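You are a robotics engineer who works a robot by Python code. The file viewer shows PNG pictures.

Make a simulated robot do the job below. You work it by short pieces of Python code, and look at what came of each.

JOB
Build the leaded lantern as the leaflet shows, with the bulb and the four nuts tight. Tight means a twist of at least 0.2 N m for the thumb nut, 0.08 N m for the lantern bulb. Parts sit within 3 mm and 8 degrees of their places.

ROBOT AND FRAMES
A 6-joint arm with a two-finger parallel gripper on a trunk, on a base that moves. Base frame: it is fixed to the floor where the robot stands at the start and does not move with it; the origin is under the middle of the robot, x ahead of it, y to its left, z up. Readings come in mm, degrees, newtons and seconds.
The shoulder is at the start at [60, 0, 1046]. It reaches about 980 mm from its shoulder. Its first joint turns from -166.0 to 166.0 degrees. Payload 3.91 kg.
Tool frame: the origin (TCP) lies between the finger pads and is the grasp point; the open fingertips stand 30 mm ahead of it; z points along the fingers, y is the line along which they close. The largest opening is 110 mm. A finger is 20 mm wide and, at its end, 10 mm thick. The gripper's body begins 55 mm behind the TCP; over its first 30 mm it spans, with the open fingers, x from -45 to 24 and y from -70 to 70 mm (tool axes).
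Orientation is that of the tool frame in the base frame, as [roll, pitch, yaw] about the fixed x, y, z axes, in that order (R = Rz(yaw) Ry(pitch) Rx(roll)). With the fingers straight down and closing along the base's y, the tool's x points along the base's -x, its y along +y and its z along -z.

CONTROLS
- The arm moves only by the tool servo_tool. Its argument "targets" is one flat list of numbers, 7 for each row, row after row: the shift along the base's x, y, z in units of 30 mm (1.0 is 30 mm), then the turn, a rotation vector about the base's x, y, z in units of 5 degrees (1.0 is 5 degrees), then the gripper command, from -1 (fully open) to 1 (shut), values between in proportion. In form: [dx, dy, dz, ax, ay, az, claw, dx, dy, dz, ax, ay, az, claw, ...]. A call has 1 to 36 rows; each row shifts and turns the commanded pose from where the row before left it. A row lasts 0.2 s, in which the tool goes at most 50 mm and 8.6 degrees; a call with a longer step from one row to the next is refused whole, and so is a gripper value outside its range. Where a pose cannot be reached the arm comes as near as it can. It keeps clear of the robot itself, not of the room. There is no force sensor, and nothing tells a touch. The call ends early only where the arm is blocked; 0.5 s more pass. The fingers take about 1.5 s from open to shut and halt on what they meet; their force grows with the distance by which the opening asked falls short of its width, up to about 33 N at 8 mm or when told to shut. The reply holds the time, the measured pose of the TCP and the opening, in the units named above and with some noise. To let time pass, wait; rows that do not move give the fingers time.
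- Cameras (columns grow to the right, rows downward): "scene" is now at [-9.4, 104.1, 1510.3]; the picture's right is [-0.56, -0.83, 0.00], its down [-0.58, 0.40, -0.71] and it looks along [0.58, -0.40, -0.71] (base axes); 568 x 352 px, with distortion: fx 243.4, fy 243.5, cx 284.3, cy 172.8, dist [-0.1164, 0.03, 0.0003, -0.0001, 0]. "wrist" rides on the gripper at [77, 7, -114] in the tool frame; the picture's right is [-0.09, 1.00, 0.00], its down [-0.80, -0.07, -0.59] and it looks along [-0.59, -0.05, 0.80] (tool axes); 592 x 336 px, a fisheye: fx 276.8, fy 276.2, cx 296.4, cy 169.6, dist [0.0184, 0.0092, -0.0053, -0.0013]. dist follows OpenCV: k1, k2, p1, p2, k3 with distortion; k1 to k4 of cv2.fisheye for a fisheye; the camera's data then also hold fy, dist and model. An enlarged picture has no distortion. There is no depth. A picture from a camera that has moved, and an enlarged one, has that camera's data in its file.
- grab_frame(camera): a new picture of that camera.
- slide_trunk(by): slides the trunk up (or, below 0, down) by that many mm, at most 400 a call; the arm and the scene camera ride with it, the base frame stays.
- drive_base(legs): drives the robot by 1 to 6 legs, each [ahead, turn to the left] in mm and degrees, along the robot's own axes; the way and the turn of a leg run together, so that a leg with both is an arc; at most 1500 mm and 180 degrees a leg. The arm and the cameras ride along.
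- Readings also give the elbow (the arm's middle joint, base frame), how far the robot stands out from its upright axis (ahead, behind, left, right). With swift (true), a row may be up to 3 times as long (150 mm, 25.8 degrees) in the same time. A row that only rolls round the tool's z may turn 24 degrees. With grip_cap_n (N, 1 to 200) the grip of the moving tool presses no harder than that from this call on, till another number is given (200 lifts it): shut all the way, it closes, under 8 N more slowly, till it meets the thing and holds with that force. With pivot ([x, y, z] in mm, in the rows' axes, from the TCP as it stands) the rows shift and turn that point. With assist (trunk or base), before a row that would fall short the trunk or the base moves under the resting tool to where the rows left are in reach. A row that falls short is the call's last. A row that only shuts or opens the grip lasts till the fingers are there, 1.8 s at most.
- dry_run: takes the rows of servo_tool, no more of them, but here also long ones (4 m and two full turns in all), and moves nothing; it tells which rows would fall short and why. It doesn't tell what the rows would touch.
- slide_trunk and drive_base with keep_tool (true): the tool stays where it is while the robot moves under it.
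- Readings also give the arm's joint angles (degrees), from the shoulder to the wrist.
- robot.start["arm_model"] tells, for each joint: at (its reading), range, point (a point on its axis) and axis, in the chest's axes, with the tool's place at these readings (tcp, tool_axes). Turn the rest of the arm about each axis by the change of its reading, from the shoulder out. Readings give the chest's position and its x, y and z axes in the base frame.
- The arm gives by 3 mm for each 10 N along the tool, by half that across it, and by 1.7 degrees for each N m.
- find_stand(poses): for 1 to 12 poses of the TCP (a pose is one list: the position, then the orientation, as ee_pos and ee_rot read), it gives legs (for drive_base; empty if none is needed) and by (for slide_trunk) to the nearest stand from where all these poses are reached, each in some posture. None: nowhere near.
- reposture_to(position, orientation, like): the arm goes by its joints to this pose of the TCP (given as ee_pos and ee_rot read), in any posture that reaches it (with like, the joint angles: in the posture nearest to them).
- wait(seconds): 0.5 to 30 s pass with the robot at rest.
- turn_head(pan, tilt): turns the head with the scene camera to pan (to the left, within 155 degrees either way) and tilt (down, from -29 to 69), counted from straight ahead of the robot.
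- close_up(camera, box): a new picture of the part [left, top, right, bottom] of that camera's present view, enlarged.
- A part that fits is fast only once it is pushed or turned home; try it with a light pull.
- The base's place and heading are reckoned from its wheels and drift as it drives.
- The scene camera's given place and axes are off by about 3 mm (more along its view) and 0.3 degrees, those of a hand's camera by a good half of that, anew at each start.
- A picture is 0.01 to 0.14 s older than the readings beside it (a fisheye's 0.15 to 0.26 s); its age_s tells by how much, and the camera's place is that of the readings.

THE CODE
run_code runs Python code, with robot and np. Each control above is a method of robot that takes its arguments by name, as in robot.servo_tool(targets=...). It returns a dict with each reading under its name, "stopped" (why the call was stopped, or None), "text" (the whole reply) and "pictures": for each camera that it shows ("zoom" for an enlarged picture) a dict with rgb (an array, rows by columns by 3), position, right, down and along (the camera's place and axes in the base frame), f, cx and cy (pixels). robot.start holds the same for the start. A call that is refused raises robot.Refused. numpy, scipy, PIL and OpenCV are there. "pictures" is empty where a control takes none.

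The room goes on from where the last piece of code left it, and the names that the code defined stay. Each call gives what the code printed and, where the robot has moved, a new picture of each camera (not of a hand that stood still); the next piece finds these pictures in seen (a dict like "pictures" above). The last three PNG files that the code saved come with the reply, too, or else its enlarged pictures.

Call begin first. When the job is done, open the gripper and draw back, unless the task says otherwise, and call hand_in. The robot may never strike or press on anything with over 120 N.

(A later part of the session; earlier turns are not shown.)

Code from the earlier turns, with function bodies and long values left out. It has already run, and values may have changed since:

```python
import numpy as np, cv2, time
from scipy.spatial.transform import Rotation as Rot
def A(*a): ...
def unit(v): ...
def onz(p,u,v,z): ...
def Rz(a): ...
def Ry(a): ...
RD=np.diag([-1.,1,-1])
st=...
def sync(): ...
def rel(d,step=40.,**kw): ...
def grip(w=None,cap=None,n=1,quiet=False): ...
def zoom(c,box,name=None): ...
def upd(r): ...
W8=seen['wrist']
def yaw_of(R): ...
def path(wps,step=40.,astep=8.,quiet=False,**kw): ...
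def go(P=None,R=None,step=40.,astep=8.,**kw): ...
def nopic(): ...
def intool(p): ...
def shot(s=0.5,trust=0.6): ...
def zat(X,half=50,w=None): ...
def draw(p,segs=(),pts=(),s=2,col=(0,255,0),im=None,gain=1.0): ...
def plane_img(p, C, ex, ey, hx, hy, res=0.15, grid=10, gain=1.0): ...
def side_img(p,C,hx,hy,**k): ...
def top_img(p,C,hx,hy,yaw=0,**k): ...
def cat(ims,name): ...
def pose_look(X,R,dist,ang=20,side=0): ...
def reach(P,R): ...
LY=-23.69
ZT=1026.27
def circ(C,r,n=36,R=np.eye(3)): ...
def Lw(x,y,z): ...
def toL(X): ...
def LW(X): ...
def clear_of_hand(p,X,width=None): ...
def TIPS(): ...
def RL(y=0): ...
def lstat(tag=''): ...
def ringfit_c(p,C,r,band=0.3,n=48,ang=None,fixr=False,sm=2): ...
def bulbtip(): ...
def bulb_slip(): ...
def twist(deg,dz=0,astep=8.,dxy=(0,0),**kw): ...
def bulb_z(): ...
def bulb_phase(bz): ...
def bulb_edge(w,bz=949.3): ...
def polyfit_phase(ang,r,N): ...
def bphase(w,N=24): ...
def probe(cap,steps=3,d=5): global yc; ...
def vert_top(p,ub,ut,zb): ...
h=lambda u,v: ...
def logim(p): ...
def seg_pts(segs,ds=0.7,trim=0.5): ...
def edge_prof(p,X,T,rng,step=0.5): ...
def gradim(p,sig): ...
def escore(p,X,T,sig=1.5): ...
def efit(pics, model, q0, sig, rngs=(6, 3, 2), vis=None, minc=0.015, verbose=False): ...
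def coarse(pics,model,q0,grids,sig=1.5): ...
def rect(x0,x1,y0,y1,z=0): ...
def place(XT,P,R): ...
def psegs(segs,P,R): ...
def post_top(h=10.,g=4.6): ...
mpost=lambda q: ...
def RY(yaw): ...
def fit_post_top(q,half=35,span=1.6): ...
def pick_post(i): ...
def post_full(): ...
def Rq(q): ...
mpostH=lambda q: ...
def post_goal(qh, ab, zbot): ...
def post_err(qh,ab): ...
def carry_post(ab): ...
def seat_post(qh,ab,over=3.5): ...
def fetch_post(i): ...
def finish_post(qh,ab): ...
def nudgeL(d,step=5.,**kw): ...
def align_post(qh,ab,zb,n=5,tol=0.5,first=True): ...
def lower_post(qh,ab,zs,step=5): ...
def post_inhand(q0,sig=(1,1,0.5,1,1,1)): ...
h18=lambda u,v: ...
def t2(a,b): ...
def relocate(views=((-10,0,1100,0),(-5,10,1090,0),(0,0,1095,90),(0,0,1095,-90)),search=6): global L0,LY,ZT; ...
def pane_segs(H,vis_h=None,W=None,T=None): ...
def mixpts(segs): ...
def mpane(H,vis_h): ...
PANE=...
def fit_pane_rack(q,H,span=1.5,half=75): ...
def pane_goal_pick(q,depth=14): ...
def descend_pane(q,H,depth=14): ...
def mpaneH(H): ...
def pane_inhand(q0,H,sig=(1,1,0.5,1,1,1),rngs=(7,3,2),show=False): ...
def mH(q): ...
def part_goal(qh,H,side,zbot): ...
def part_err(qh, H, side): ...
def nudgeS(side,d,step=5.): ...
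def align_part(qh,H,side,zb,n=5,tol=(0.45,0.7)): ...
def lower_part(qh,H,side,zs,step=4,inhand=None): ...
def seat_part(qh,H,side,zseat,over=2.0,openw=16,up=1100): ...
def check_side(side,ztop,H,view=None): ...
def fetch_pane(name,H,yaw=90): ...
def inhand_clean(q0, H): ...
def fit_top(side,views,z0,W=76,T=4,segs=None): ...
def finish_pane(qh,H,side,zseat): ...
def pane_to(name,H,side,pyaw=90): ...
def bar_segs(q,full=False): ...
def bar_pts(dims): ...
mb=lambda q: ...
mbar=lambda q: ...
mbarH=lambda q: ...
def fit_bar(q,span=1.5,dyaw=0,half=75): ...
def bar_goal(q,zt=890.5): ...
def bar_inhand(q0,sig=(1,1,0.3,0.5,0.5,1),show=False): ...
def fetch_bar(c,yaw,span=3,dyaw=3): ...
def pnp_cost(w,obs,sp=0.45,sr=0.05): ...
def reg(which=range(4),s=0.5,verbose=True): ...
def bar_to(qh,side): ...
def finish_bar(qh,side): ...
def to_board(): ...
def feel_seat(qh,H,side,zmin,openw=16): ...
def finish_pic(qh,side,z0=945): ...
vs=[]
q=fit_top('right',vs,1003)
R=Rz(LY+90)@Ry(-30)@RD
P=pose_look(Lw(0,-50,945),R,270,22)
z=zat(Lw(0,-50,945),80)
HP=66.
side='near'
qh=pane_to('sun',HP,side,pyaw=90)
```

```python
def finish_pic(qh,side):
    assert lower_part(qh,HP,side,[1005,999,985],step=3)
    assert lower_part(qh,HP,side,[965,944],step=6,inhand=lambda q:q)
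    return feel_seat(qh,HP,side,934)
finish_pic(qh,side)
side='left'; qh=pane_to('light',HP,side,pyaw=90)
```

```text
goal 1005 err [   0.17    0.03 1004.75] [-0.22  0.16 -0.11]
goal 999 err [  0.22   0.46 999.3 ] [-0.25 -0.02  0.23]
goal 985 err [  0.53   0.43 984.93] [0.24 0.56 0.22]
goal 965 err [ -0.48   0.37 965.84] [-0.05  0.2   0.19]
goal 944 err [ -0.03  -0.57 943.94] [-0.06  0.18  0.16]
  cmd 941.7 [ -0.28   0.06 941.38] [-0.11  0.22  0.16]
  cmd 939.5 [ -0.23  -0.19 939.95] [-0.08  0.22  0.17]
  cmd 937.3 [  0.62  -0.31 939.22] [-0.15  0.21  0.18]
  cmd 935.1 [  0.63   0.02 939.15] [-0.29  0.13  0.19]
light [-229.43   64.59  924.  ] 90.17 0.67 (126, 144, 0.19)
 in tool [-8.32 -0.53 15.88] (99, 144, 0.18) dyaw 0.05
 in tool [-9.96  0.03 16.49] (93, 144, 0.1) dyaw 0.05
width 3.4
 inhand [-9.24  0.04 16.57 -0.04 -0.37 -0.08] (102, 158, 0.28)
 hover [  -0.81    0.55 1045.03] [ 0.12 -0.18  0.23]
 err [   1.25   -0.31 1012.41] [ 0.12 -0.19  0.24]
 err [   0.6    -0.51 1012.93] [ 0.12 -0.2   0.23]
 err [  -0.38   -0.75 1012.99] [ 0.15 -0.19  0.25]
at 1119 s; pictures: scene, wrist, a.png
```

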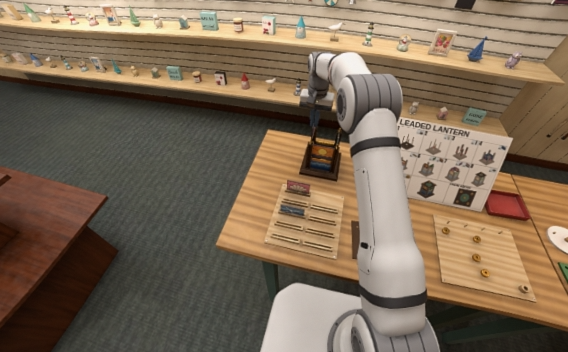

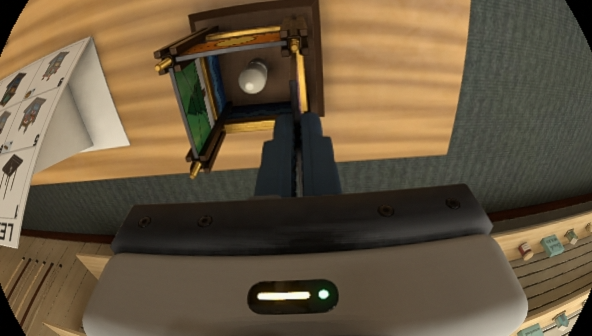

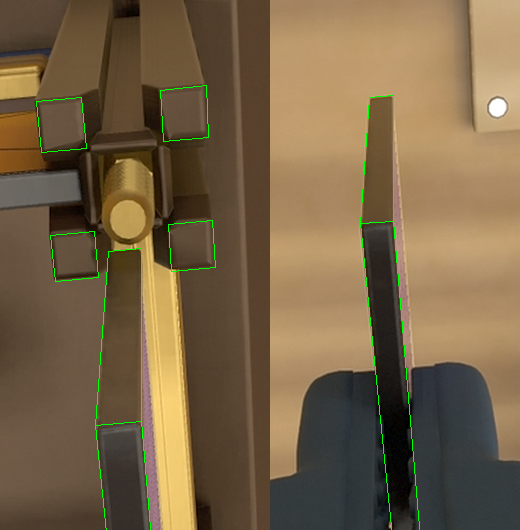

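```python
finish_pic(qh,side)
side='far'; qh=pane_to('shell',HP,side,pyaw=-90)
```

```text
inhand [-9.54 -0.02 16.97 -0.08  0.35  0.04] (105, 158, 0.3)
goal 1005 err [   0.05   -0.35 1004.23] [0.14 0.54 0.12]
goal 999 err [ -1.08  -0.43 998.88] [0.18 0.2  0.16]
goal 985 err [ -0.05   0.72 985.01] [ 0.23 -0.45  0.2 ]
goal 965 err [ -0.67   0.57 964.47] [ 0.13 -0.12  0.23]
goal 944 err [  0.89  -0.3  944.05] [ 0.12 -0.21  0.25]
  cmd 941.8 [ -0.01   0.54 942.6 ] [ 0.11 -0.21  0.25]
  cmd 939.6 [  0.34   0.5  940.15] [ 0.08 -0.26  0.23]
  cmd 937.4 [  0.47   0.55 940.03] [ 0.09 -0.28  0.24]
shell [-179.51   63.61  924.  ] -89.75 0.15 (133, 144, 0.1)
 in tool [-10.28   2.27  15.16] (101, 144, 0.22) dyaw 0.3
 in tool [-9.91 -0.13 16.02] (113, 144, 0.15) dyaw 0.29
width 3.4
 inhand [-10.18  -0.01  16.1   -0.02  -0.07   0.  ] (103, 158, 0.3)
 hover [   0.25   -0.87 1044.74] [-0.23 -0.13  0.17]
 err [   0.12   -0.42 1011.34] [-0.14 -0.2   0.18]
at 1160 s; pictures: scene, wrist, a.png
```

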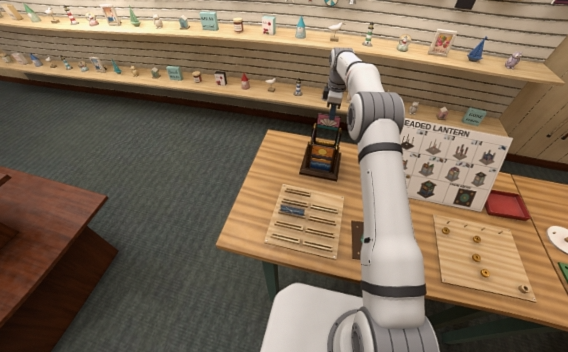

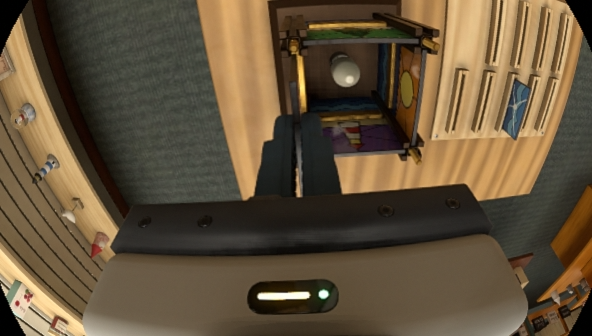

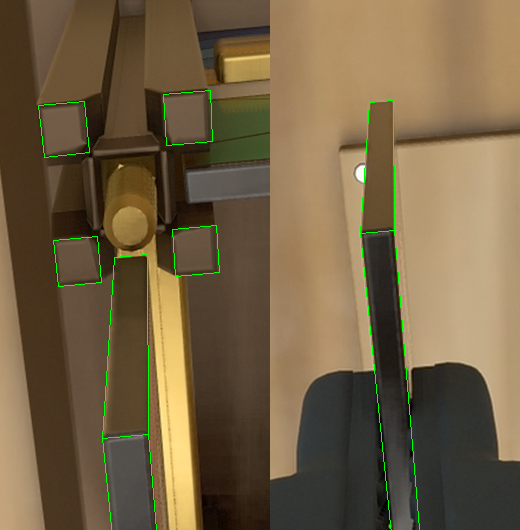

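```python
finish_pic(qh,side)
grip(110,quiet=True); go(Lw(-15,0,1130),RL(0),quiet=True); w=reg(verbose=False); z=zat(Lw(0,0,1000),85)
im1=draw(z,[LW(np.array(s_)@Rz(90*k).T) for k in range(4) for s_ in [rect(48,52,-43.6,43.6,1006)]],s=1.2,gain=1.3)
cL=toL(onz(W8,273,45,856)); print(cL)
path([(Lw(-150,-100,1130),RL(0)),(LW(A(cL[0]+10,cL[1],1040)),RL(0))]); wd1=shot(); zd1=zat(LW(A(cL[0],cL[1],856)),100)
cat([im1,top_img(zd1,LW(A(cL[0],cL[1],856)),95,95,yaw=LY,res=0.28,grid=20,gain=1.3)],'a.png')
```

```text
goal 1005 err [   0.5     0.4  1004.43] [-0.17 -0.6   0.16]
goal 999 err [  0.44   0.59 998.9 ] [-0.17 -0.58  0.12]
goal 985 err [  0.06   0.26 985.14] [ 0.09 -0.34  0.24]
goal 965 err [ -0.27  -0.38 964.85] [-0.15 -0.13  0.15]
goal 944 err [  0.68  -0.09 943.79] [-0.1  -0.14  0.18]
  cmd 941.6 [  0.53   0.2  941.88] [-0.21 -0.18  0.15]
  cmd 939.4 [  0.6   -0.11 939.85] [-0.14 -0.13  0.19]
  cmd 937.2 [ -0.25  -0.   939.64] [-0.25  0.    0.15]
[-313.88 -235.81  856.  ]
 t 1183.6 pos [ 504.5 -129.8 1040. ] err [-1.88  3.2   0.  ] rerr [ 0.05 -0.13  0.1 ] w 109.6 J [8.0, 16.5, 0.0, 135.1, 0.2, 28.4, -8.0]
at 1184 s; pictures: scene, wrist, a.png
```

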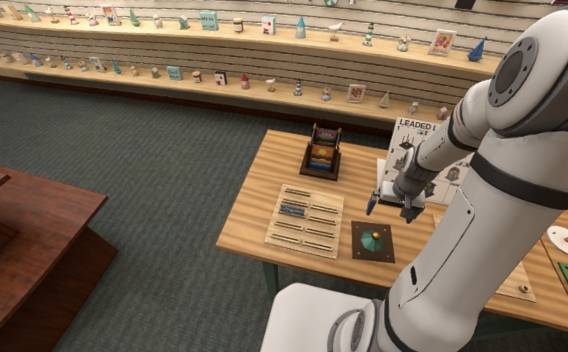

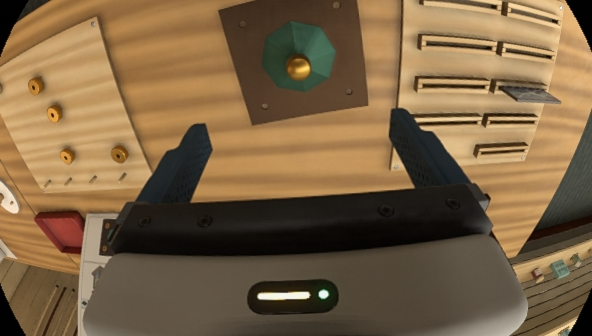

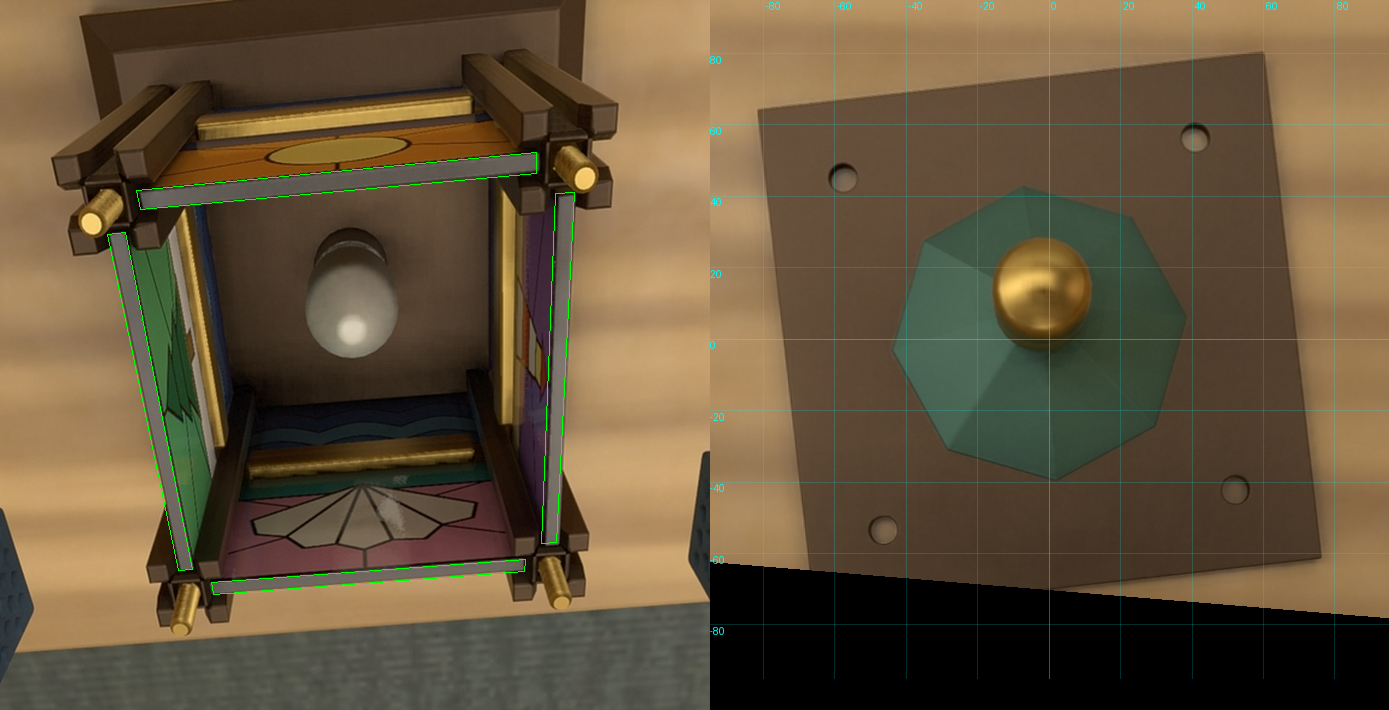

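```python
LID=A(-312.4,-233.1,855); yL=6.5
R=Rz(LY+yL+90)@Ry(-25)@RD; P=pose_look(LW(LID+A(0,0,20)),R,250,20); print(toL(P),reach(P,R))
go(LW(LID+A(0,0,190)),RL(yL+90),quiet=True); go(P,R); wd2=shot(); zd2=zat(LW(LID+A(0,0,15)),95)
def lid_pts():
    X=[];T=[]
    for a in(-50,50):
        for b in(-50,50):
            t=np.linspace(0,2*np.pi,24,endpoint=False); X.append(np.stack([a+4*np.cos(t),b+4*np.sin(t),0*t],1)); T.append(np.stack([-np.sin(t),np.cos(t),0*t],1))
    return np.vstack(X),np.vstack(T)
LP=lid_pts(); mlid=lambda q:place(LP,q[:3],Rz(q[3]))
g=np.arange(-2,2.1,0.5)
q,sc=coarse([zd1,zd2],mlid,np.r_[LW(LID),LY+yL],{0:g,1:g,2:np.arange(-2,3.)},1.2); ql,info=efit([zd1,zd2],mlid,q,[2,2,2,1],rngs=(3,2),verbose=True)
def lid_segs(): return [circ(A(a,b,0),4) for a in(-50,50) for b in(-50,50)]+[rect(-71.5,71.5,-71.5,71.5)]
cat([draw(zd2,psegs(lid_segs(),ql[:3],Rz(ql[3])),s=1.4,gain=1.3),side_img(zd2,ql[:3]+A(0,0,25),30,45,res=0.13,grid=5,gain=1.3)],'a.png')
```

```text
[-300.53 -289.98  979.07] True
 t 1188.3 pos [ 489.8 -187.   978.5] err [ 2.13 -3.06 -0.57] rerr [ 0.21 -0.35 -0.12] w 109.6 J [27.5, 32.9, 0.0, 125.6, 33.0, 40.9, -152.5]  
 fit [ 500.8  -127.39  853.56  -17.22] (171, 192, 0.34)
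at 1189 s; pictures: scene, wrist, a.png
```

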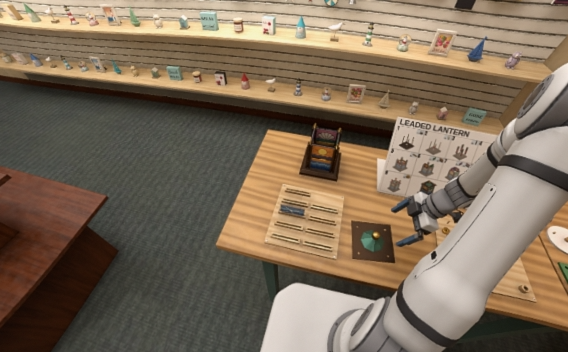

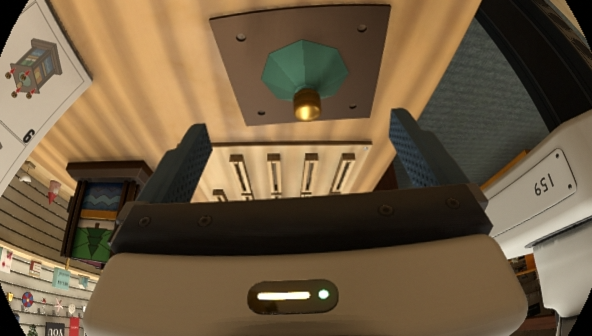

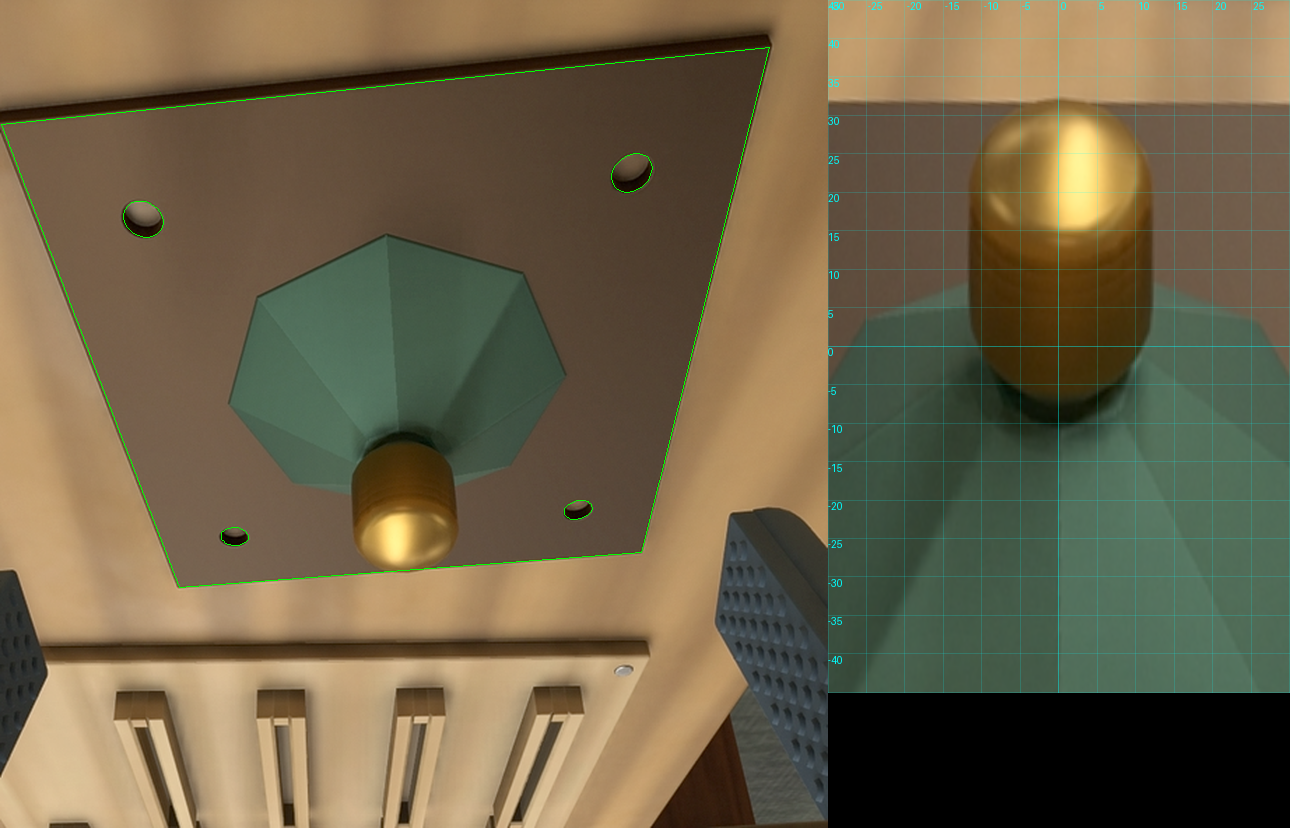

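```python
ql[2]=853.8
go(LW(LID+A(0,0,170)),RY(ql[3]),quiet=True); grip(44,quiet=True)
def fit_lid(q,span=1.5):
    z=zat(q[:3]+Rz(q[3])@A(-15,0,0),100); g=np.arange(-span,span+.01,0.5)
    q,sc=coarse([z],mlid,q,{0:g,1:g},1.2); q,info=efit([z],mlid,q,[3,3,0.01,1],rngs=(3,2),vis=lambda p,X:clear_of_hand(p,X)); return q,info,z
go(A(ql[0],ql[1],945),RY(ql[3]),step=20,quiet=True); w=shot(trust=1); q,info,z=fit_lid(ql); print(q,info)
go(A(q[0],q[1],911.5),st.R,step=10,quiet=True)
for it in range(3):
    w=shot(trust=1); q,info,z=fit_lid(q); e=(q[:3]-w['TP'])@w['TR']; print(' in tool',e,info,'dyaw',round((q[3]-yaw_of(w['TR'])+180)%360-180,2))
    if np.hypot(*e[:2])<0.8 or it==2: break
    go(st.P+0.9*(A(q[0],q[1],911.5)-st.P),st.R,step=8,quiet=True)
grip(None,cap=28,n=2); w=shot(); rel([0,0,15],step=5,quiet=True); rel([0,0,60],step=20); w=shot()
mlidH=lambda q:place(LP,q[:3],Rq(q[3:6])@RD)
def lid_inhand(q0,sig=(1,1,0.5,1,1,1)):
    zs=[intool(zoom('wrist',b)) for b in ([185,15,265,95],[335,5,415,85],[190,135,260,205],[335,125,405,195])]
    q,info=efit(zs,mlidH,q0,sig,rngs=(8,4,2)); print(' lid inhand',q,info); return q,zs
qh,zs=lid_inhand(np.r_[e,0,0,0])
cat([draw(z,psegs(lid_segs(),qh[:3],Rq(qh[3:])@RD)[:4],s=0.5,gain=1.3) for z in zs],'a.png')
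```

```text
[ 500.71 -126.17  853.8   -17.12] (43, 96, 0.35)
 in tool [ 1.05  0.71 57.89] (37, 96, 0.52) dyaw 0.23
 in tool [ 0.3   0.52 56.68] (45, 96, 0.27) dyaw 0.15
grip t 1202.3 pos [ 501.2 -126.6  909.7] err [ 0.24  1.08 -0.78] rerr [ 0.01  0.07 -0.03] w 23.3 J [7.7, 36.7, 0.0, 135.8, -0.2, 7.7, -13.4]  
 t 1205.6 pos [ 501.4 -125.6  986.1] err [0.15 1.41 0.67] rerr [-0.01  0.03 -0.01] w 23.3 J [7.6, 24.3, 0.0, 136.8, -0.1, 19.1, -13.5]  
 lid inhand [ 0.57 -0.04 56.23 -0.68  0.23 -0.12] (67, 384, 0.52)
at 1206 s; pictures: scene, wrist, a.png
```

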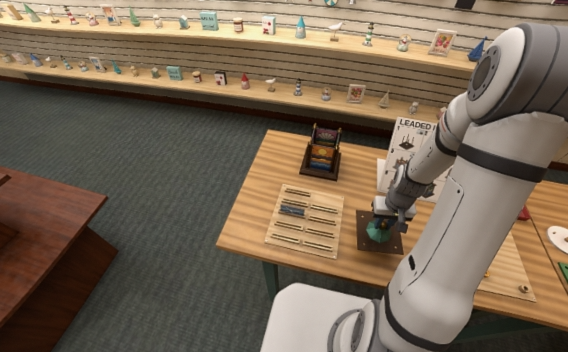

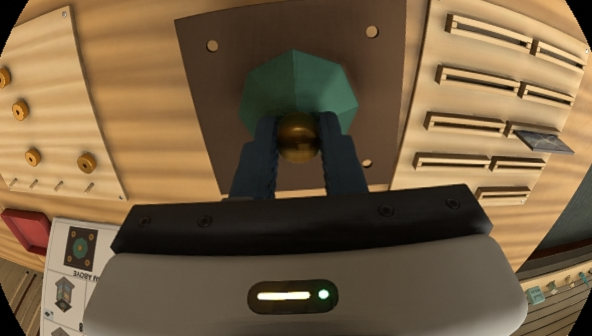

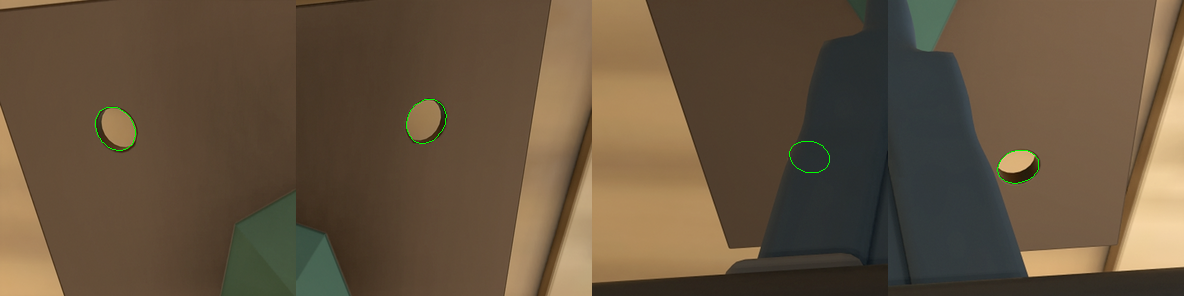

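```python
def lid_all(h):
    X,T=seg_pts([rect(-h,h,-h,h)],ds=3,trim=4); return np.vstack([LP[0],X]),np.vstack([LP[1],T])
qq,info=efit([zd1,z],lambda q_:place(lid_all(q_[4]),q_[:3],Rz(q_[3])),np.r_[q,71.5],[1,1,0.01,1,2],rngs=(3,2),vis=lambda p,X:clear_of_hand(p,X,44 if p is z else 110)); print(qq,info)
HL=qq[4]; LA=lid_all(HL); mlidH2=lambda q:place(LA,q[:3],Rq(q[3:6])@RD)
def lid_inhand(q0,sig=(1,1,0.5,1,1,1)):
    zs=[intool(zoom('wrist',b)) for b in ([165,0,295,130],[300,0,430,130],[175,90,285,200],[315,90,425,200])]
    q,info=efit(zs,mlidH2,q0,sig,rngs=(6,3,2),vis=lambda p,X:clear_of_hand(p,X)); print(' lid inhand',q,info); return q,zs
qh,zs=lid_inhand(np.r_[qh[:3],0,0,0])
rel([0,0,160],step=25,quiet=True)
path([(Lw(-150,-100,1150),RL(0)),(Lw(0,0,1140),RL(0))],step=25); w=shot()
qh,zs=lid_inhand(qh)
cat([draw(z_,psegs(lid_segs(),qh[:3],Rq(qh[3:])@RD),s=0.6,gain=1.3) for z_ in zs],'a.png')
```

```text
[ 500.72 -127.2   853.8   -17.18   71.82] (349, 560, 0.32)
 lid inhand [ 0.69  0.05 56.18  0.06 -0.13 -0.06] (195, 1120, 0.1)
 t 1211.9 pos [ 880.3  -37.9 1141.2] err [0.88 1.34 1.2 ] rerr [-0.22 -0.01 -0.1 ] w 23.0 J [-15.5, 48.4, 0.0, 58.3, -0.1, 73.3, 16.0]  
 lid inhand [ 0.69  0.1  56.18  0.11 -0.15 -0.06] (195, 1120, 0.11)
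at 1212 s; pictures: scene, wrist, a.png
```

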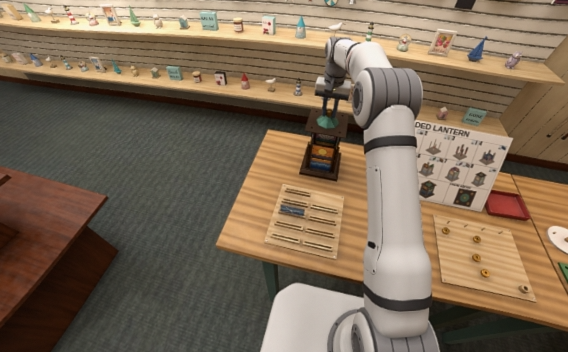

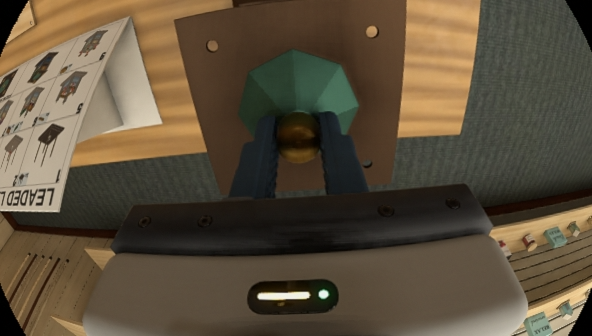

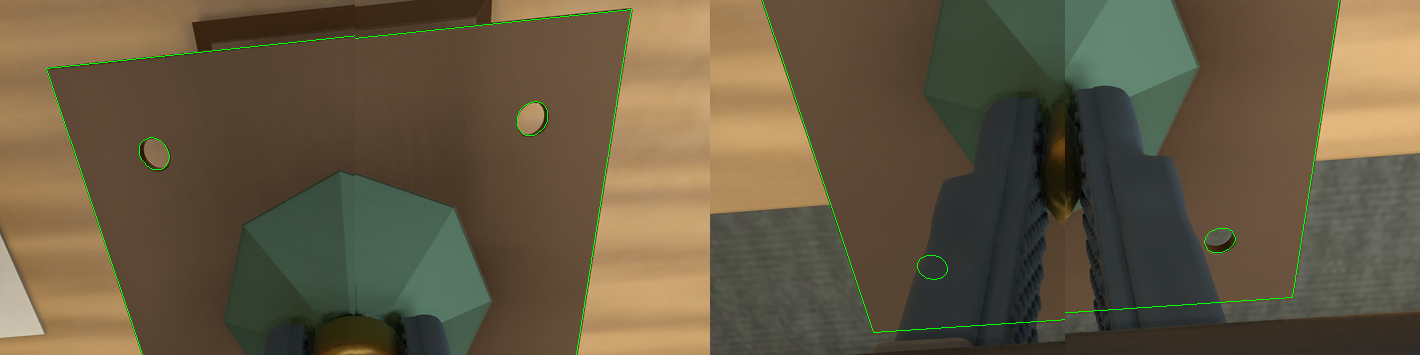

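```python
def lid_goal(ztop):
    Rp=Rq(qh[3:6])@RD; R=Rz(LY)@Rp.T; return Lw(0,0,ztop)-R@qh[:3],R
def lid_err():
    w=st.w; Rp=w['TR']@Rq(qh[3:6])@RD; return toL(w['TP']+w['TR']@qh[:3]),Rot.from_matrix(Rz(-LY)@Rp).as_rotvec(degrees=True)
go(*lid_goal(1055),step=15,quiet=True); w=shot(trust=0.8); print(lid_err())
go(lid_goal(1040)[0],st.R,step=8,quiet=True); w=shot(); print(lid_err())
go(lid_goal(1032.5)[0],st.R,step=4,quiet=True); w=shot(); print(lid_err())
def lid_view():
    w=st.w; ims=[]
    for i in (0,1,3):
        t=TIPS()[i]; z=zat(t,25); ims.append(top_img(z,t,8,8,yaw=LY,res=0.05,grid=2,gain=1.4))
    cat(ims,'a.png')
lid_view()
```

```text
(array([  -0.5 ,    0.34, 1054.55]), array([-0.23, -0.17, -0.02]))
(array([   0.7 ,   -1.23, 1039.9 ]), array([-0.26, -0.16, -0.02]))
(array([   0.36,   -0.12, 1033.12]), array([-0.23, -0.18,  0.02]))
at 1217 s; pictures: scene, wrist, a.png
```

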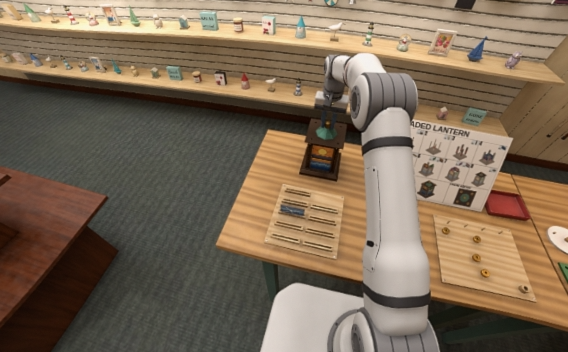

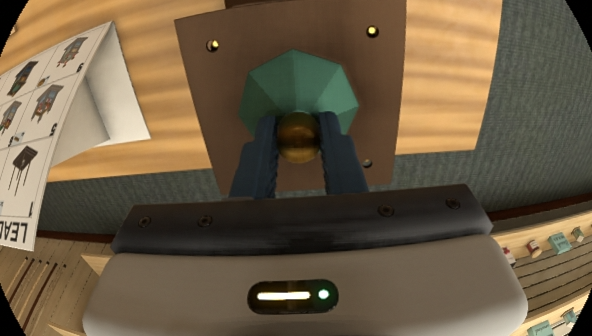

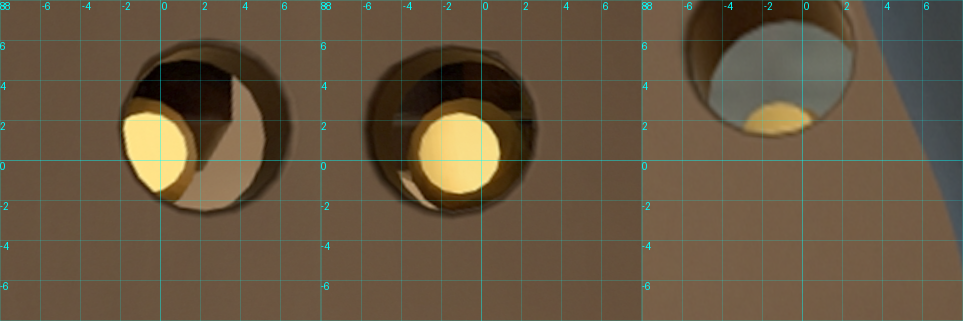

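```python
nudgeL([0.1,1.0,-2.5],3); w=reg(); e,r=lid_err(); print(e,r)
zc=e[2]
for dz_ in (-3,-3,-8,-3,-2.5,-2.5):
    nudgeL([-0.5*e[0],-0.5*e[1],dz_],3); zc+=dz_; w=reg(verbose=False); e,r=lid_err(); print(round(zc,1),e,r,st.nobs)
    if e[2]-zc>1.9: break
qh2,zs=lid_inhand(qh); nopic()
```

```text
pnp 2 of 2 [ 0.44 -0.2  -0.48 -0.01 -0.01  0.06] 4.3
[   0.55    0.42 1030.43] [-0.24 -0.18 -0.02]
1027.4 [  -0.07   -0.14 1027.84] [-0.19 -0.17 -0.  ] 2
1024.4 [   0.1    -0.05 1024.37] [-0.22 -0.25 -0.  ] 2
1016.4 [  -0.33   -0.21 1016.61] [-0.3  -0.18 -0.02] 2
1013.4 [   0.34   -0.06 1013.53] [-0.25 -0.18 -0.  ] 2
1010.9 [  -0.17   -0.1  1012.3 ] [-0.13 -0.23 -0.  ] 2
1008.4 [  -0.22    0.05 1012.33] [-0.13 -0.29  0.01] 2
 lid inhand [ 0.8   0.12 56.22  0.11  0.06 -0.05] (182, 1120, 0.11)
at 1225 s; pictures: scene, wrist, none.png
```

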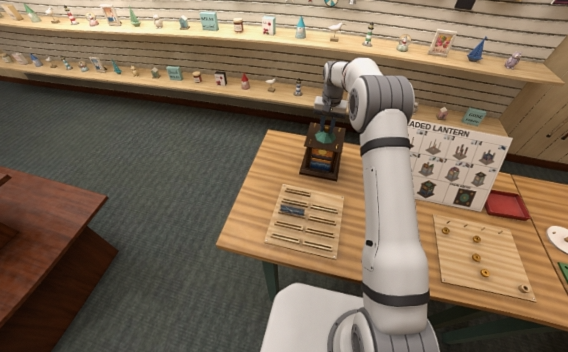

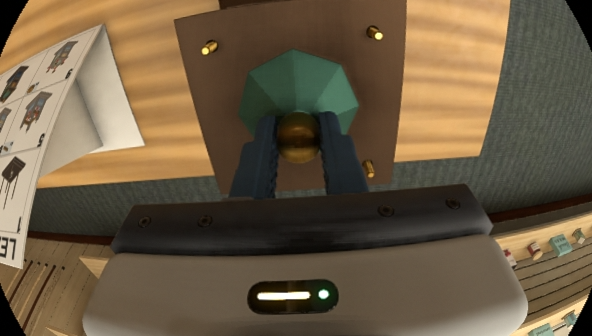

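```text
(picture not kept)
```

```python
rel([0,0,3.5],quiet=True); grip(50,quiet=True); w=shot(trust=1); rel([0,0,70],step=15,quiet=True)
go(Lw(-150,0,1170),RL(0),quiet=True); grip(110,quiet=True)
r=upd(robot.drive_base(legs=[[50,0]])); sync(); w=shot(trust=1); print(st.r['robot x, y, heading'])
relocate(views=((-15,0,1125,0),(-5,10,1115,0),(0,0,1120,90),(0,0,1120,-90)))
w=reg(); z=zat(Lw(0,0,1012),100)
q,info=efit([z],lambda q_:place(LA,q_[:3],Rz(q_[3])),np.r_[Lw(0,0,1012.3),LY],[1,1,1,1],rngs=(3,2),vis=lambda p,X:clear_of_hand(p,X)); print('lid',toL(q[:3]),q[3]-LY,info)
nopic()
```

```text
[186.7, 61.2, -23.0]
4 [ 879.13  -38.52 1026.2   -23.83] 0.7
4 [ 878.9   -38.6  1026.16  -23.75] 1.7
4 [ 879.01  -38.7  1026.19  -23.74] 2.0
4 [ 879.16  -38.88 1026.18  -23.73] 2.1
z of tips 1026.175551590508
 pnp 4 of 4 [-0.34  0.51  0.14  0.02  0.    0.02] 2.4
lid [  -0.04   -0.07 1012.05] 0.003096375449182176 (239, 280, 0.25)
at 1245 s; pictures: scene, wrist, none.png
```

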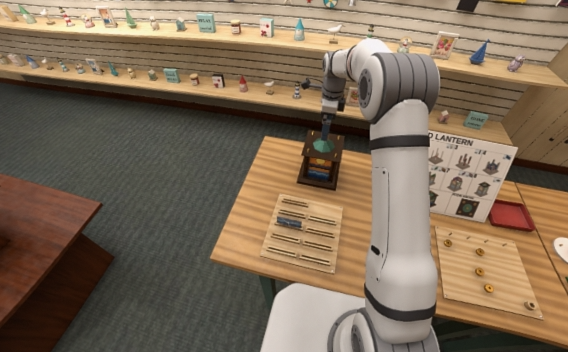

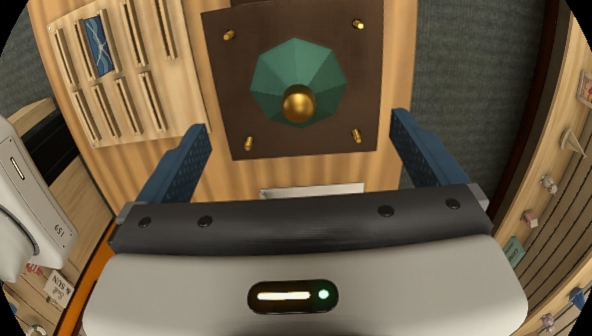

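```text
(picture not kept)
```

```python
NUTS=[(-219,-495),(-228,-609),(-302,-591),(-352,-609)]
cN=A(*NUTS[0],870)
path([(Lw(-200,-150,1170),RL(0)),(LW(cN+A(-30,0,260)),RL(0)),(LW(cN+A(-10,0,60)),RL(0))],quiet=True); wn1=shot(); zn1=zat(LW(cN),35)
go(LW(cN+A(0,10,60)),RL(-90),quiet=True); wn2=shot(); zn2=zat(LW(cN),35)
cat([top_img(z_,LW(cN),22,22,yaw=LY,res=0.08,grid=5) for z_ in (zn1,zn2)],'a.png')
```

```text
at 1254 s; pictures: scene, wrist, a.png
```

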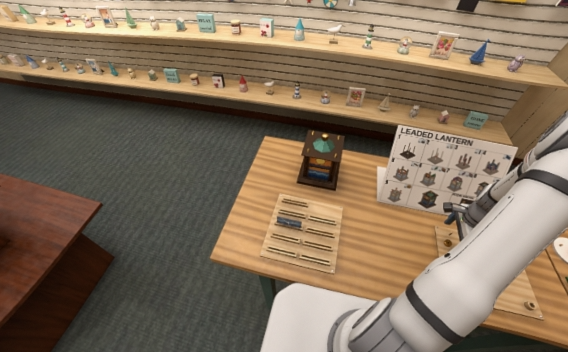

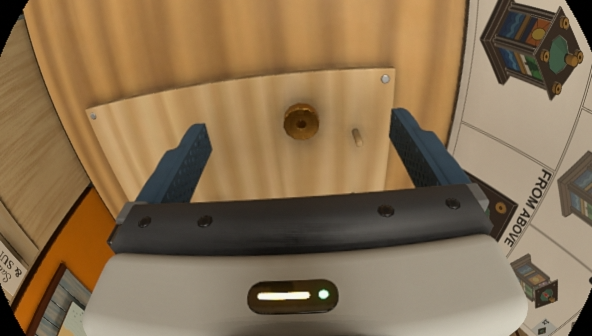

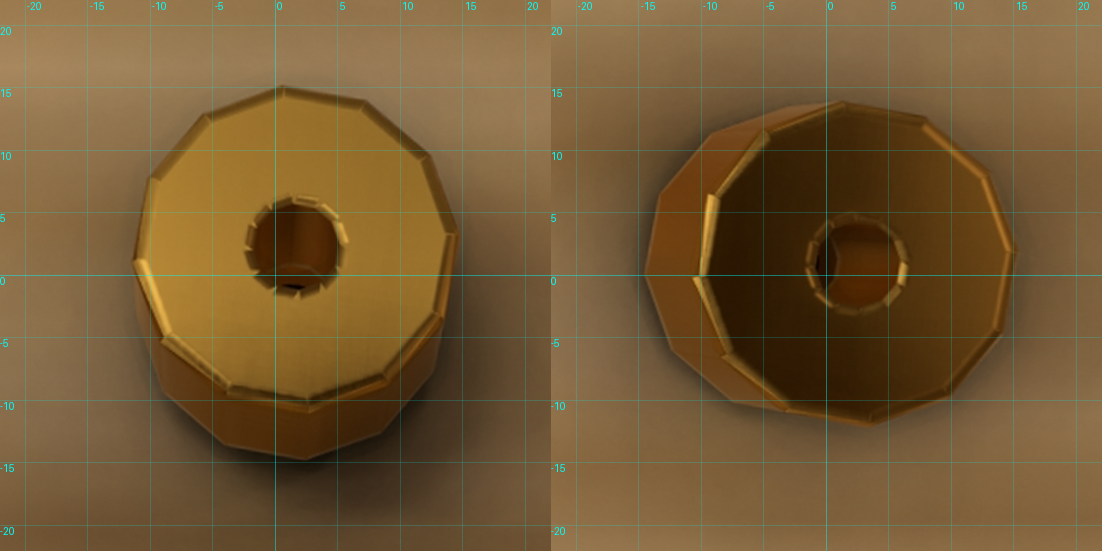

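```python
def nut_poly(R,z): 
    t=np.radians(np.arange(13)*30+15); return np.stack([R*np.cos(t),R*np.sin(t),0*t+z],1)   # flats face +-x and +-y
def nut_sil(camdir,R=12.95,H=14.):
    X=[];T=[]; top=nut_poly(R,-0.3); bot=nut_poly(R,-H+0.3)
    for k in range(12):
        n=unit((top[k]+top[k+1])*A(1,1,0)); c=n@camdir
        if abs(c)<0.3: continue
        a,b=(bot[k],bot[k+1]) if c>0 else (top[k],top[k+1]); t=np.linspace(0.15,0.85,9)
        X.append(a+t[:,None]*(b-a)); T.append(np.tile(unit(b-a),(9,1)))
    return np.vstack(X),np.vstack(T)
def nut_segs(H=14): return [nut_poly(12.95,0),nut_poly(12.95,-H),circ(A(0,0,0),3.6)]
def fit_nut(z,q,span=2.,dyaw=15,width=None,free=(3,3,0.01,5)):
    d=z['position']-q[:3]; d[2]=0; d=unit(d); g=np.arange(-span,span+.01,0.4); best=None
    for dy in (np.arange(-dyaw,dyaw,3.) if dyaw else [0]):
        q0=q+A(0,0,0,dy); XT=nut_sil(d@Rz(q0[3])); m=lambda q:place(XT,q[:3],Rz(q[3])); qq,sc=coarse([z],m,q0,{0:g,1:g},2)
        if best is None or sc>best[0]: best=(sc,qq,XT)
    XT=best[2]; m=lambda q:place(XT,q[:3],Rz(q[3]))
    q,info=efit([z],m,best[1],free,rngs=(5,3,2),vis=lambda p,X:clear_of_hand(p,X,width)); return q,info
q0=np.r_[Lw(-218,-496.6,872),LY+19]
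qa,ia=fit_nut(zn1,q0,width=110); qb,ib=fit_nut(zn2,q0,width=110); print(toL(qa[:3]),qa[3]-LY,ia,toL(qb[:3]),qb[3]-LY,ib)
cat([draw(z_,psegs(nut_segs(),q_[:3],Rz(q_[3])),s=0.8) for z_,q_ in((zn1,qa),(zn2,qb))],'a.png')
```

```text
[-217.7 -496.6  872. ] 20.269338087114495 (71, 90, 0.4) [-218.03 -496.32  872.  ] 20.942788348611835 (59, 90, 0.24)
at 1254 s; pictures: a.png
```

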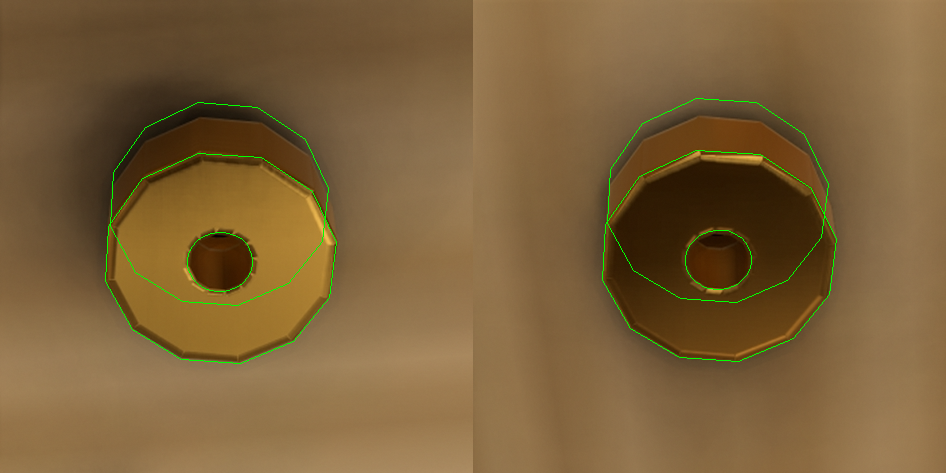

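```python
grip(60,quiet=True)
cN=LW(A(-302,-591,866)); R=Rz(LY-90)@Ry(-45)@RD; P=pose_look(cN,R,230,20); print(toL(P),reach(P,R))
go(LW(A(-280,-500,1020)),RL(-90),quiet=True); go(P+A(0,0,50),R,quiet=True); go(P,R); wn3=shot(); zn3=zat(cN,28)
side_img(zn3,cN,22,18,res=0.06,grid=2,gain=1.4).save('a.png')
```

```text
would fall short: row 1 (row 1: joint 6 at its end (1 is at the shoulder); short by 6.0 mm and 3.0 degrees; another posture of the arm reaches the last pose; with assist the robot looks for a place fr
[-307.36 -519.16  935.55] False
NOTE None ['out of reach, approached as far as the arm can: row 2 (row 2: joint 6 at its end (1 is at the shoulder); short by 10.0 mm and 1.0 degrees)']
 t 1259.6 pos [ 389.4 -392.7  944.4] err [0. 0. 0.] rerr [0. 0. 0.] w 60.0 J [31.9, 41.1, 0.0, 134.0, -116.5, 42.6, 173.2]  
Traceback (most recent call last):
  File "code114", line 3, in <module>
    go(LW(A(-280,-500,1020)),RL(-90),quiet=True); go(P+A(0,0,50),R,quiet=True); go(P,R); wn3=shot(); zn3=zat(cN,28)
                                                                                ~~^^^^^
Short
at 1260 s; pictures: scene, wrist
```

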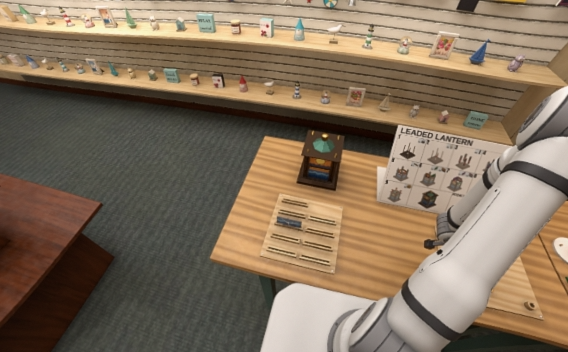

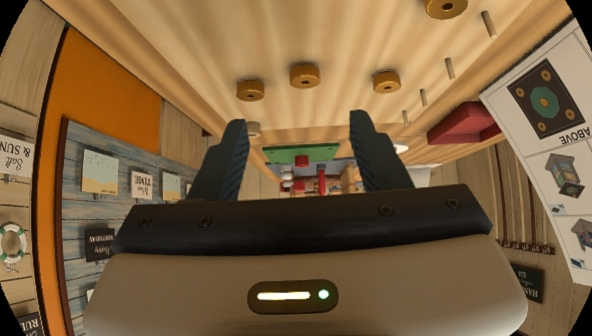

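```python
wn3=shot(trust=1); zn3=zat(cN,28)
side_img(zn3,cN,22,18,res=0.06,grid=2,gain=1.4).save('a.png')
assert reach(P+A(0,0,50),R)
go(P+A(0,0,50),R,step=20); assert reach(LW(A(-280,-500,1020)),RL(-90)); go(LW(A(-280,-500,1020)),RL(-90),astep=5)
```

```text
t 1261.0 pos [ 389.6 -389.6  987.1] err [0.76 0.83 1.55] rerr [ 0.26  0.35 -0.09] w 60.0 J [31.7, 34.1, 0.0, 135.6, -110.7, 40.4, 165.8]  
 t 1263.1 pos [ 421.9 -384.  1019.9] err [ 0.3  -0.11 -0.1 ] rerr [0.21 0.23 0.23] w 60.0 J [43.6, 28.2, 0.0, 118.5, -0.2, 33.6, 46.7]
at 1263 s; pictures: scene, wrist, a.png
```

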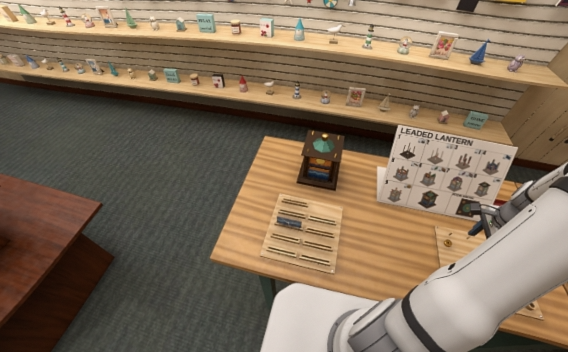

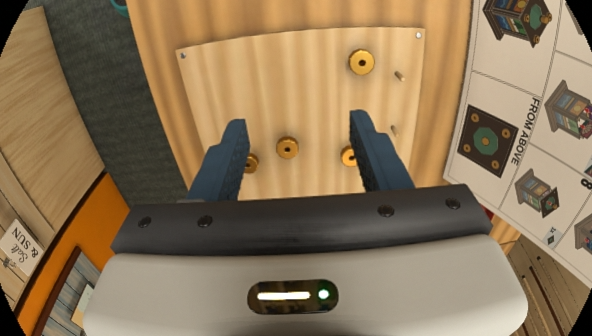

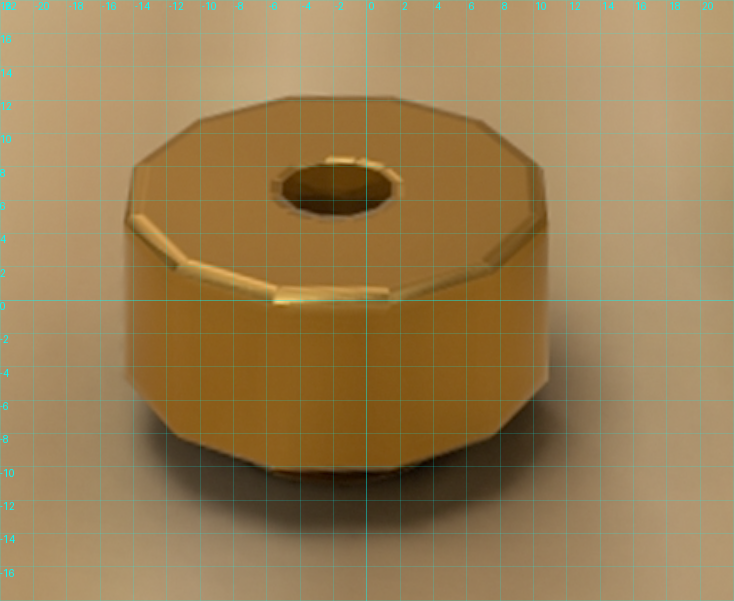

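```python
_ns=nut_sil
def nut_sil(camdir,R=12.95,H=10.): return _ns(camdir,R,H)
def nut_segs(H=10): return [nut_poly(12.95,0),nut_poly(12.95,-H),circ(A(0,0,0),3.6)]
NH=nut_sil(A(-1,0,0)); mnutH=lambda q:place(NH,q[:3],Rq(q[3:6])@RD)
def nut_inhand(q0,sig=(1,1,0.3,0.3,0.3,1),show=True):
    z=intool(zoom('wrist',[262,95,334,167])); q,info=efit([z],mnutH,q0,sig,rngs=(7,4,2),vis=lambda p,X:clear_of_hand(p,X,25))
    C,rad,e=ringfit_c(z,q[:3],3.55,band=0.5,fixr=False)
    if show: print(' nut inhand',q,info,'hole',C[:2],round(rad,2),round(e,2))
    return q,z
def fetch_nut(c,yaw0=0):
    grip(44,quiet=True); go(A(st.P[0],st.P[1],max(st.P[2],1000)),quiet=True)
    cN=Lw(c[0],c[1],872); path([(cN+A(0,0,150),RL(yaw0)),(cN+A(0,0,70),RL(yaw0))],quiet=True); w=shot(trust=1)
    q,info=fit_nut(zat(cN,35),np.r_[cN,LY+yaw0],span=3.2); print('nut',toL(q[:3]),round(q[3]-LY,1),info); assert info[2]<0.7 and info[0]>40
    go(A(q[0],q[1],912),RY(q[3]),step=20,quiet=True); w=shot(trust=1); q,info=fit_nut(zat(q[:3],35),q,span=1.6,dyaw=0)
    go(A(q[0],q[1],892.5),RY(q[3]),step=8,quiet=True)
    for it in range(4):
        w=shot(trust=1); q,info=fit_nut(zat(q[:3],38),q,span=1.6,dyaw=0); e=(q[:3]-w['TP'])@w['TR']; print(' in tool',e,info,'dyaw',round((q[3]-yaw_of(w['TR'])+180)%360-180,2))
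        if abs(e[1])<0.9 and abs(e[0])<0.5 and abs(w['TP'][2]-891.5)<1 or it==3: break
        go(st.P+0.85*(A(q[0],q[1],891.5)-st.P),st.R,step=8,quiet=True)
    assert np.hypot(*e[:2])<1.8
    grip(None,cap=20,n=2,quiet=True); print('width',st.r['gripper_width']); assert 22.5<st.r['gripper_width']<26
    w=shot(); rel([0,0,20],step=8,quiet=True); rel([0,0,90],step=30,quiet=True); w=shot()
    return nut_inhand(np.r_[e[0],0,e[2],0,0,0])
qn,z1=fetch_nut((-217.9,-496.5))
draw(z1,psegs(nut_segs(),qn[:3],Rq(qn[3:])@RD),s=0.9,gain=1.2).save('a.png')
```

```text
nut [-217.43 -496.53  872.  ] -9.9 (84, 90, 0.2)
 in tool [-1.04 -0.91 19.9 ] (83, 90, 0.26) dyaw -0.12
 in tool [ 0.56 -0.39 19.33] (81, 90, 0.3) dyaw -0.2
 in tool [-0.56  0.01 20.73] (72, 90, 0.41) dyaw 0.09
 in tool [ 0.3   0.02 18.2 ] (55, 90, 0.12) dyaw -0.6
width 24.3
 nut inhand [ 0.75  0.03 18.32  0.   -0.02 -0.06] (25, 90, 0.17) hole [0.89 0.07] 3.31 0.3
at 1278 s; pictures: scene, wrist, a.png
```

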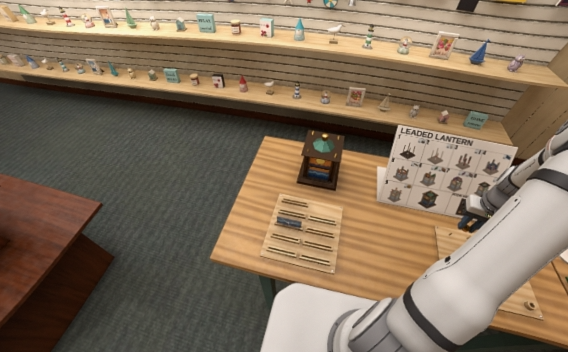

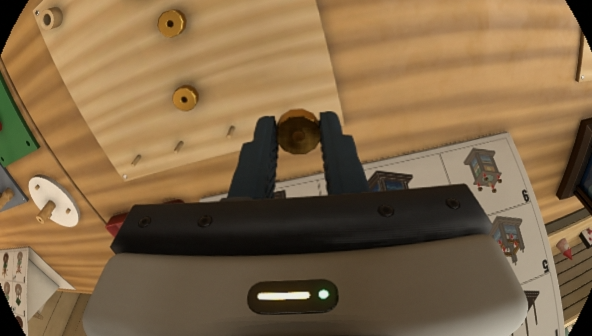

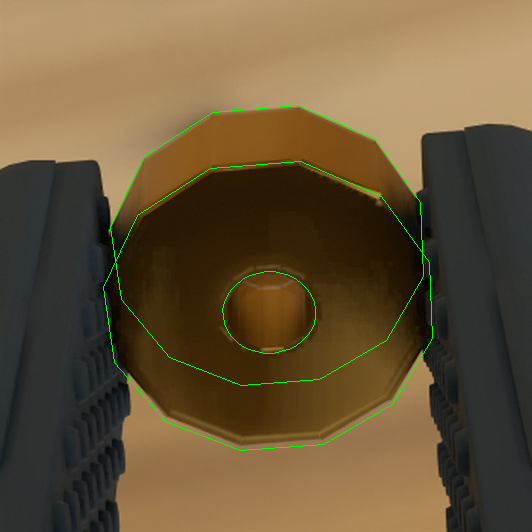

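```python
def nut_err(qn,ab):
    w=st.w; return toL(w['TP']+w['TR']@(qn[:3]+A(0,0,14)))-A(ab[0],ab[1],0)
def tilt(): 
    w=st.w; return Rot.from_matrix(Rz(-LY)@w['TR']@RD.T@Rz(LY-yaw_of(w['TR']))).as_rotvec(degrees=True)[:2]
def yawL(): return (yaw_of(st.w['TR'])-LY+180)%360-180
def nut_to(qn,ab,yaw=175):
    R=RL(yaw); goal=lambda zb:Lw(ab[0],ab[1],zb)-R@(qn[:3]+A(0,0,14))
    go(A(st.P[0],st.P[1],1170),quiet=True); path([(Lw(-200,-180,1180),RL(40)),(goal(1130),R)],quiet=True)
    go(goal(ZT+38),R,step=25,quiet=True); w=reg(verbose=False); e=nut_err(qn,ab); print(' hover',e,tilt(),st.nobs)
    nudgeL([-e[0],-e[1],ZT+4-e[2]],10); w=reg(verbose=False)
    for it in range(6):
        e=nut_err(qn,ab); print(' err',e,tilt(),st.nobs)
        if np.hypot(*e[:2])<0.5 or it==5: break
        nudgeL([-0.8*e[0],-0.8*e[1],0]); w=reg(verbose=False)
    return e
ab=(50,50); e=nut_to(qn,ab); q2,z1=nut_inhand(qn)
w=st.w; z=zat(Lw(*ab,ZT),45); draw(z,psegs(nut_segs(),w['TP']+w['TR']@qn[:3],w['TR']@RD)+[circ(Lw(*ab,1012.1),4),circ(Lw(*ab,ZT),2)],s=0.9,gain=1.3).save('a.png')
```

```text
hover [   0.09    1.77 1065.03] [-0.23  0.23] 1
 err [  -0.38   -0.62 1030.77] [-0.19  0.27] 1
 err [  -0.18    0.55 1031.52] [-0.17  0.26] 1
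 err [  -0.98   -1.11 1030.2 ] [-0.18  0.21] 1
 err [   0.23   -0.8  1030.74] [-0.18  0.25] 1
 err [   0.65    0.62 1030.78] [-0.23  0.25] 1
 err [  -0.69   -0.22 1030.4 ] [-0.19  0.22] 1
 nut inhand [ 1.   -0.01 18.39  0.03 -0.01 -0.36] (22, 90, 0.45) hole [ 1.03 -0.  ] 3.32 0.07
at 1293 s; pictures: scene, wrist, a.png
```

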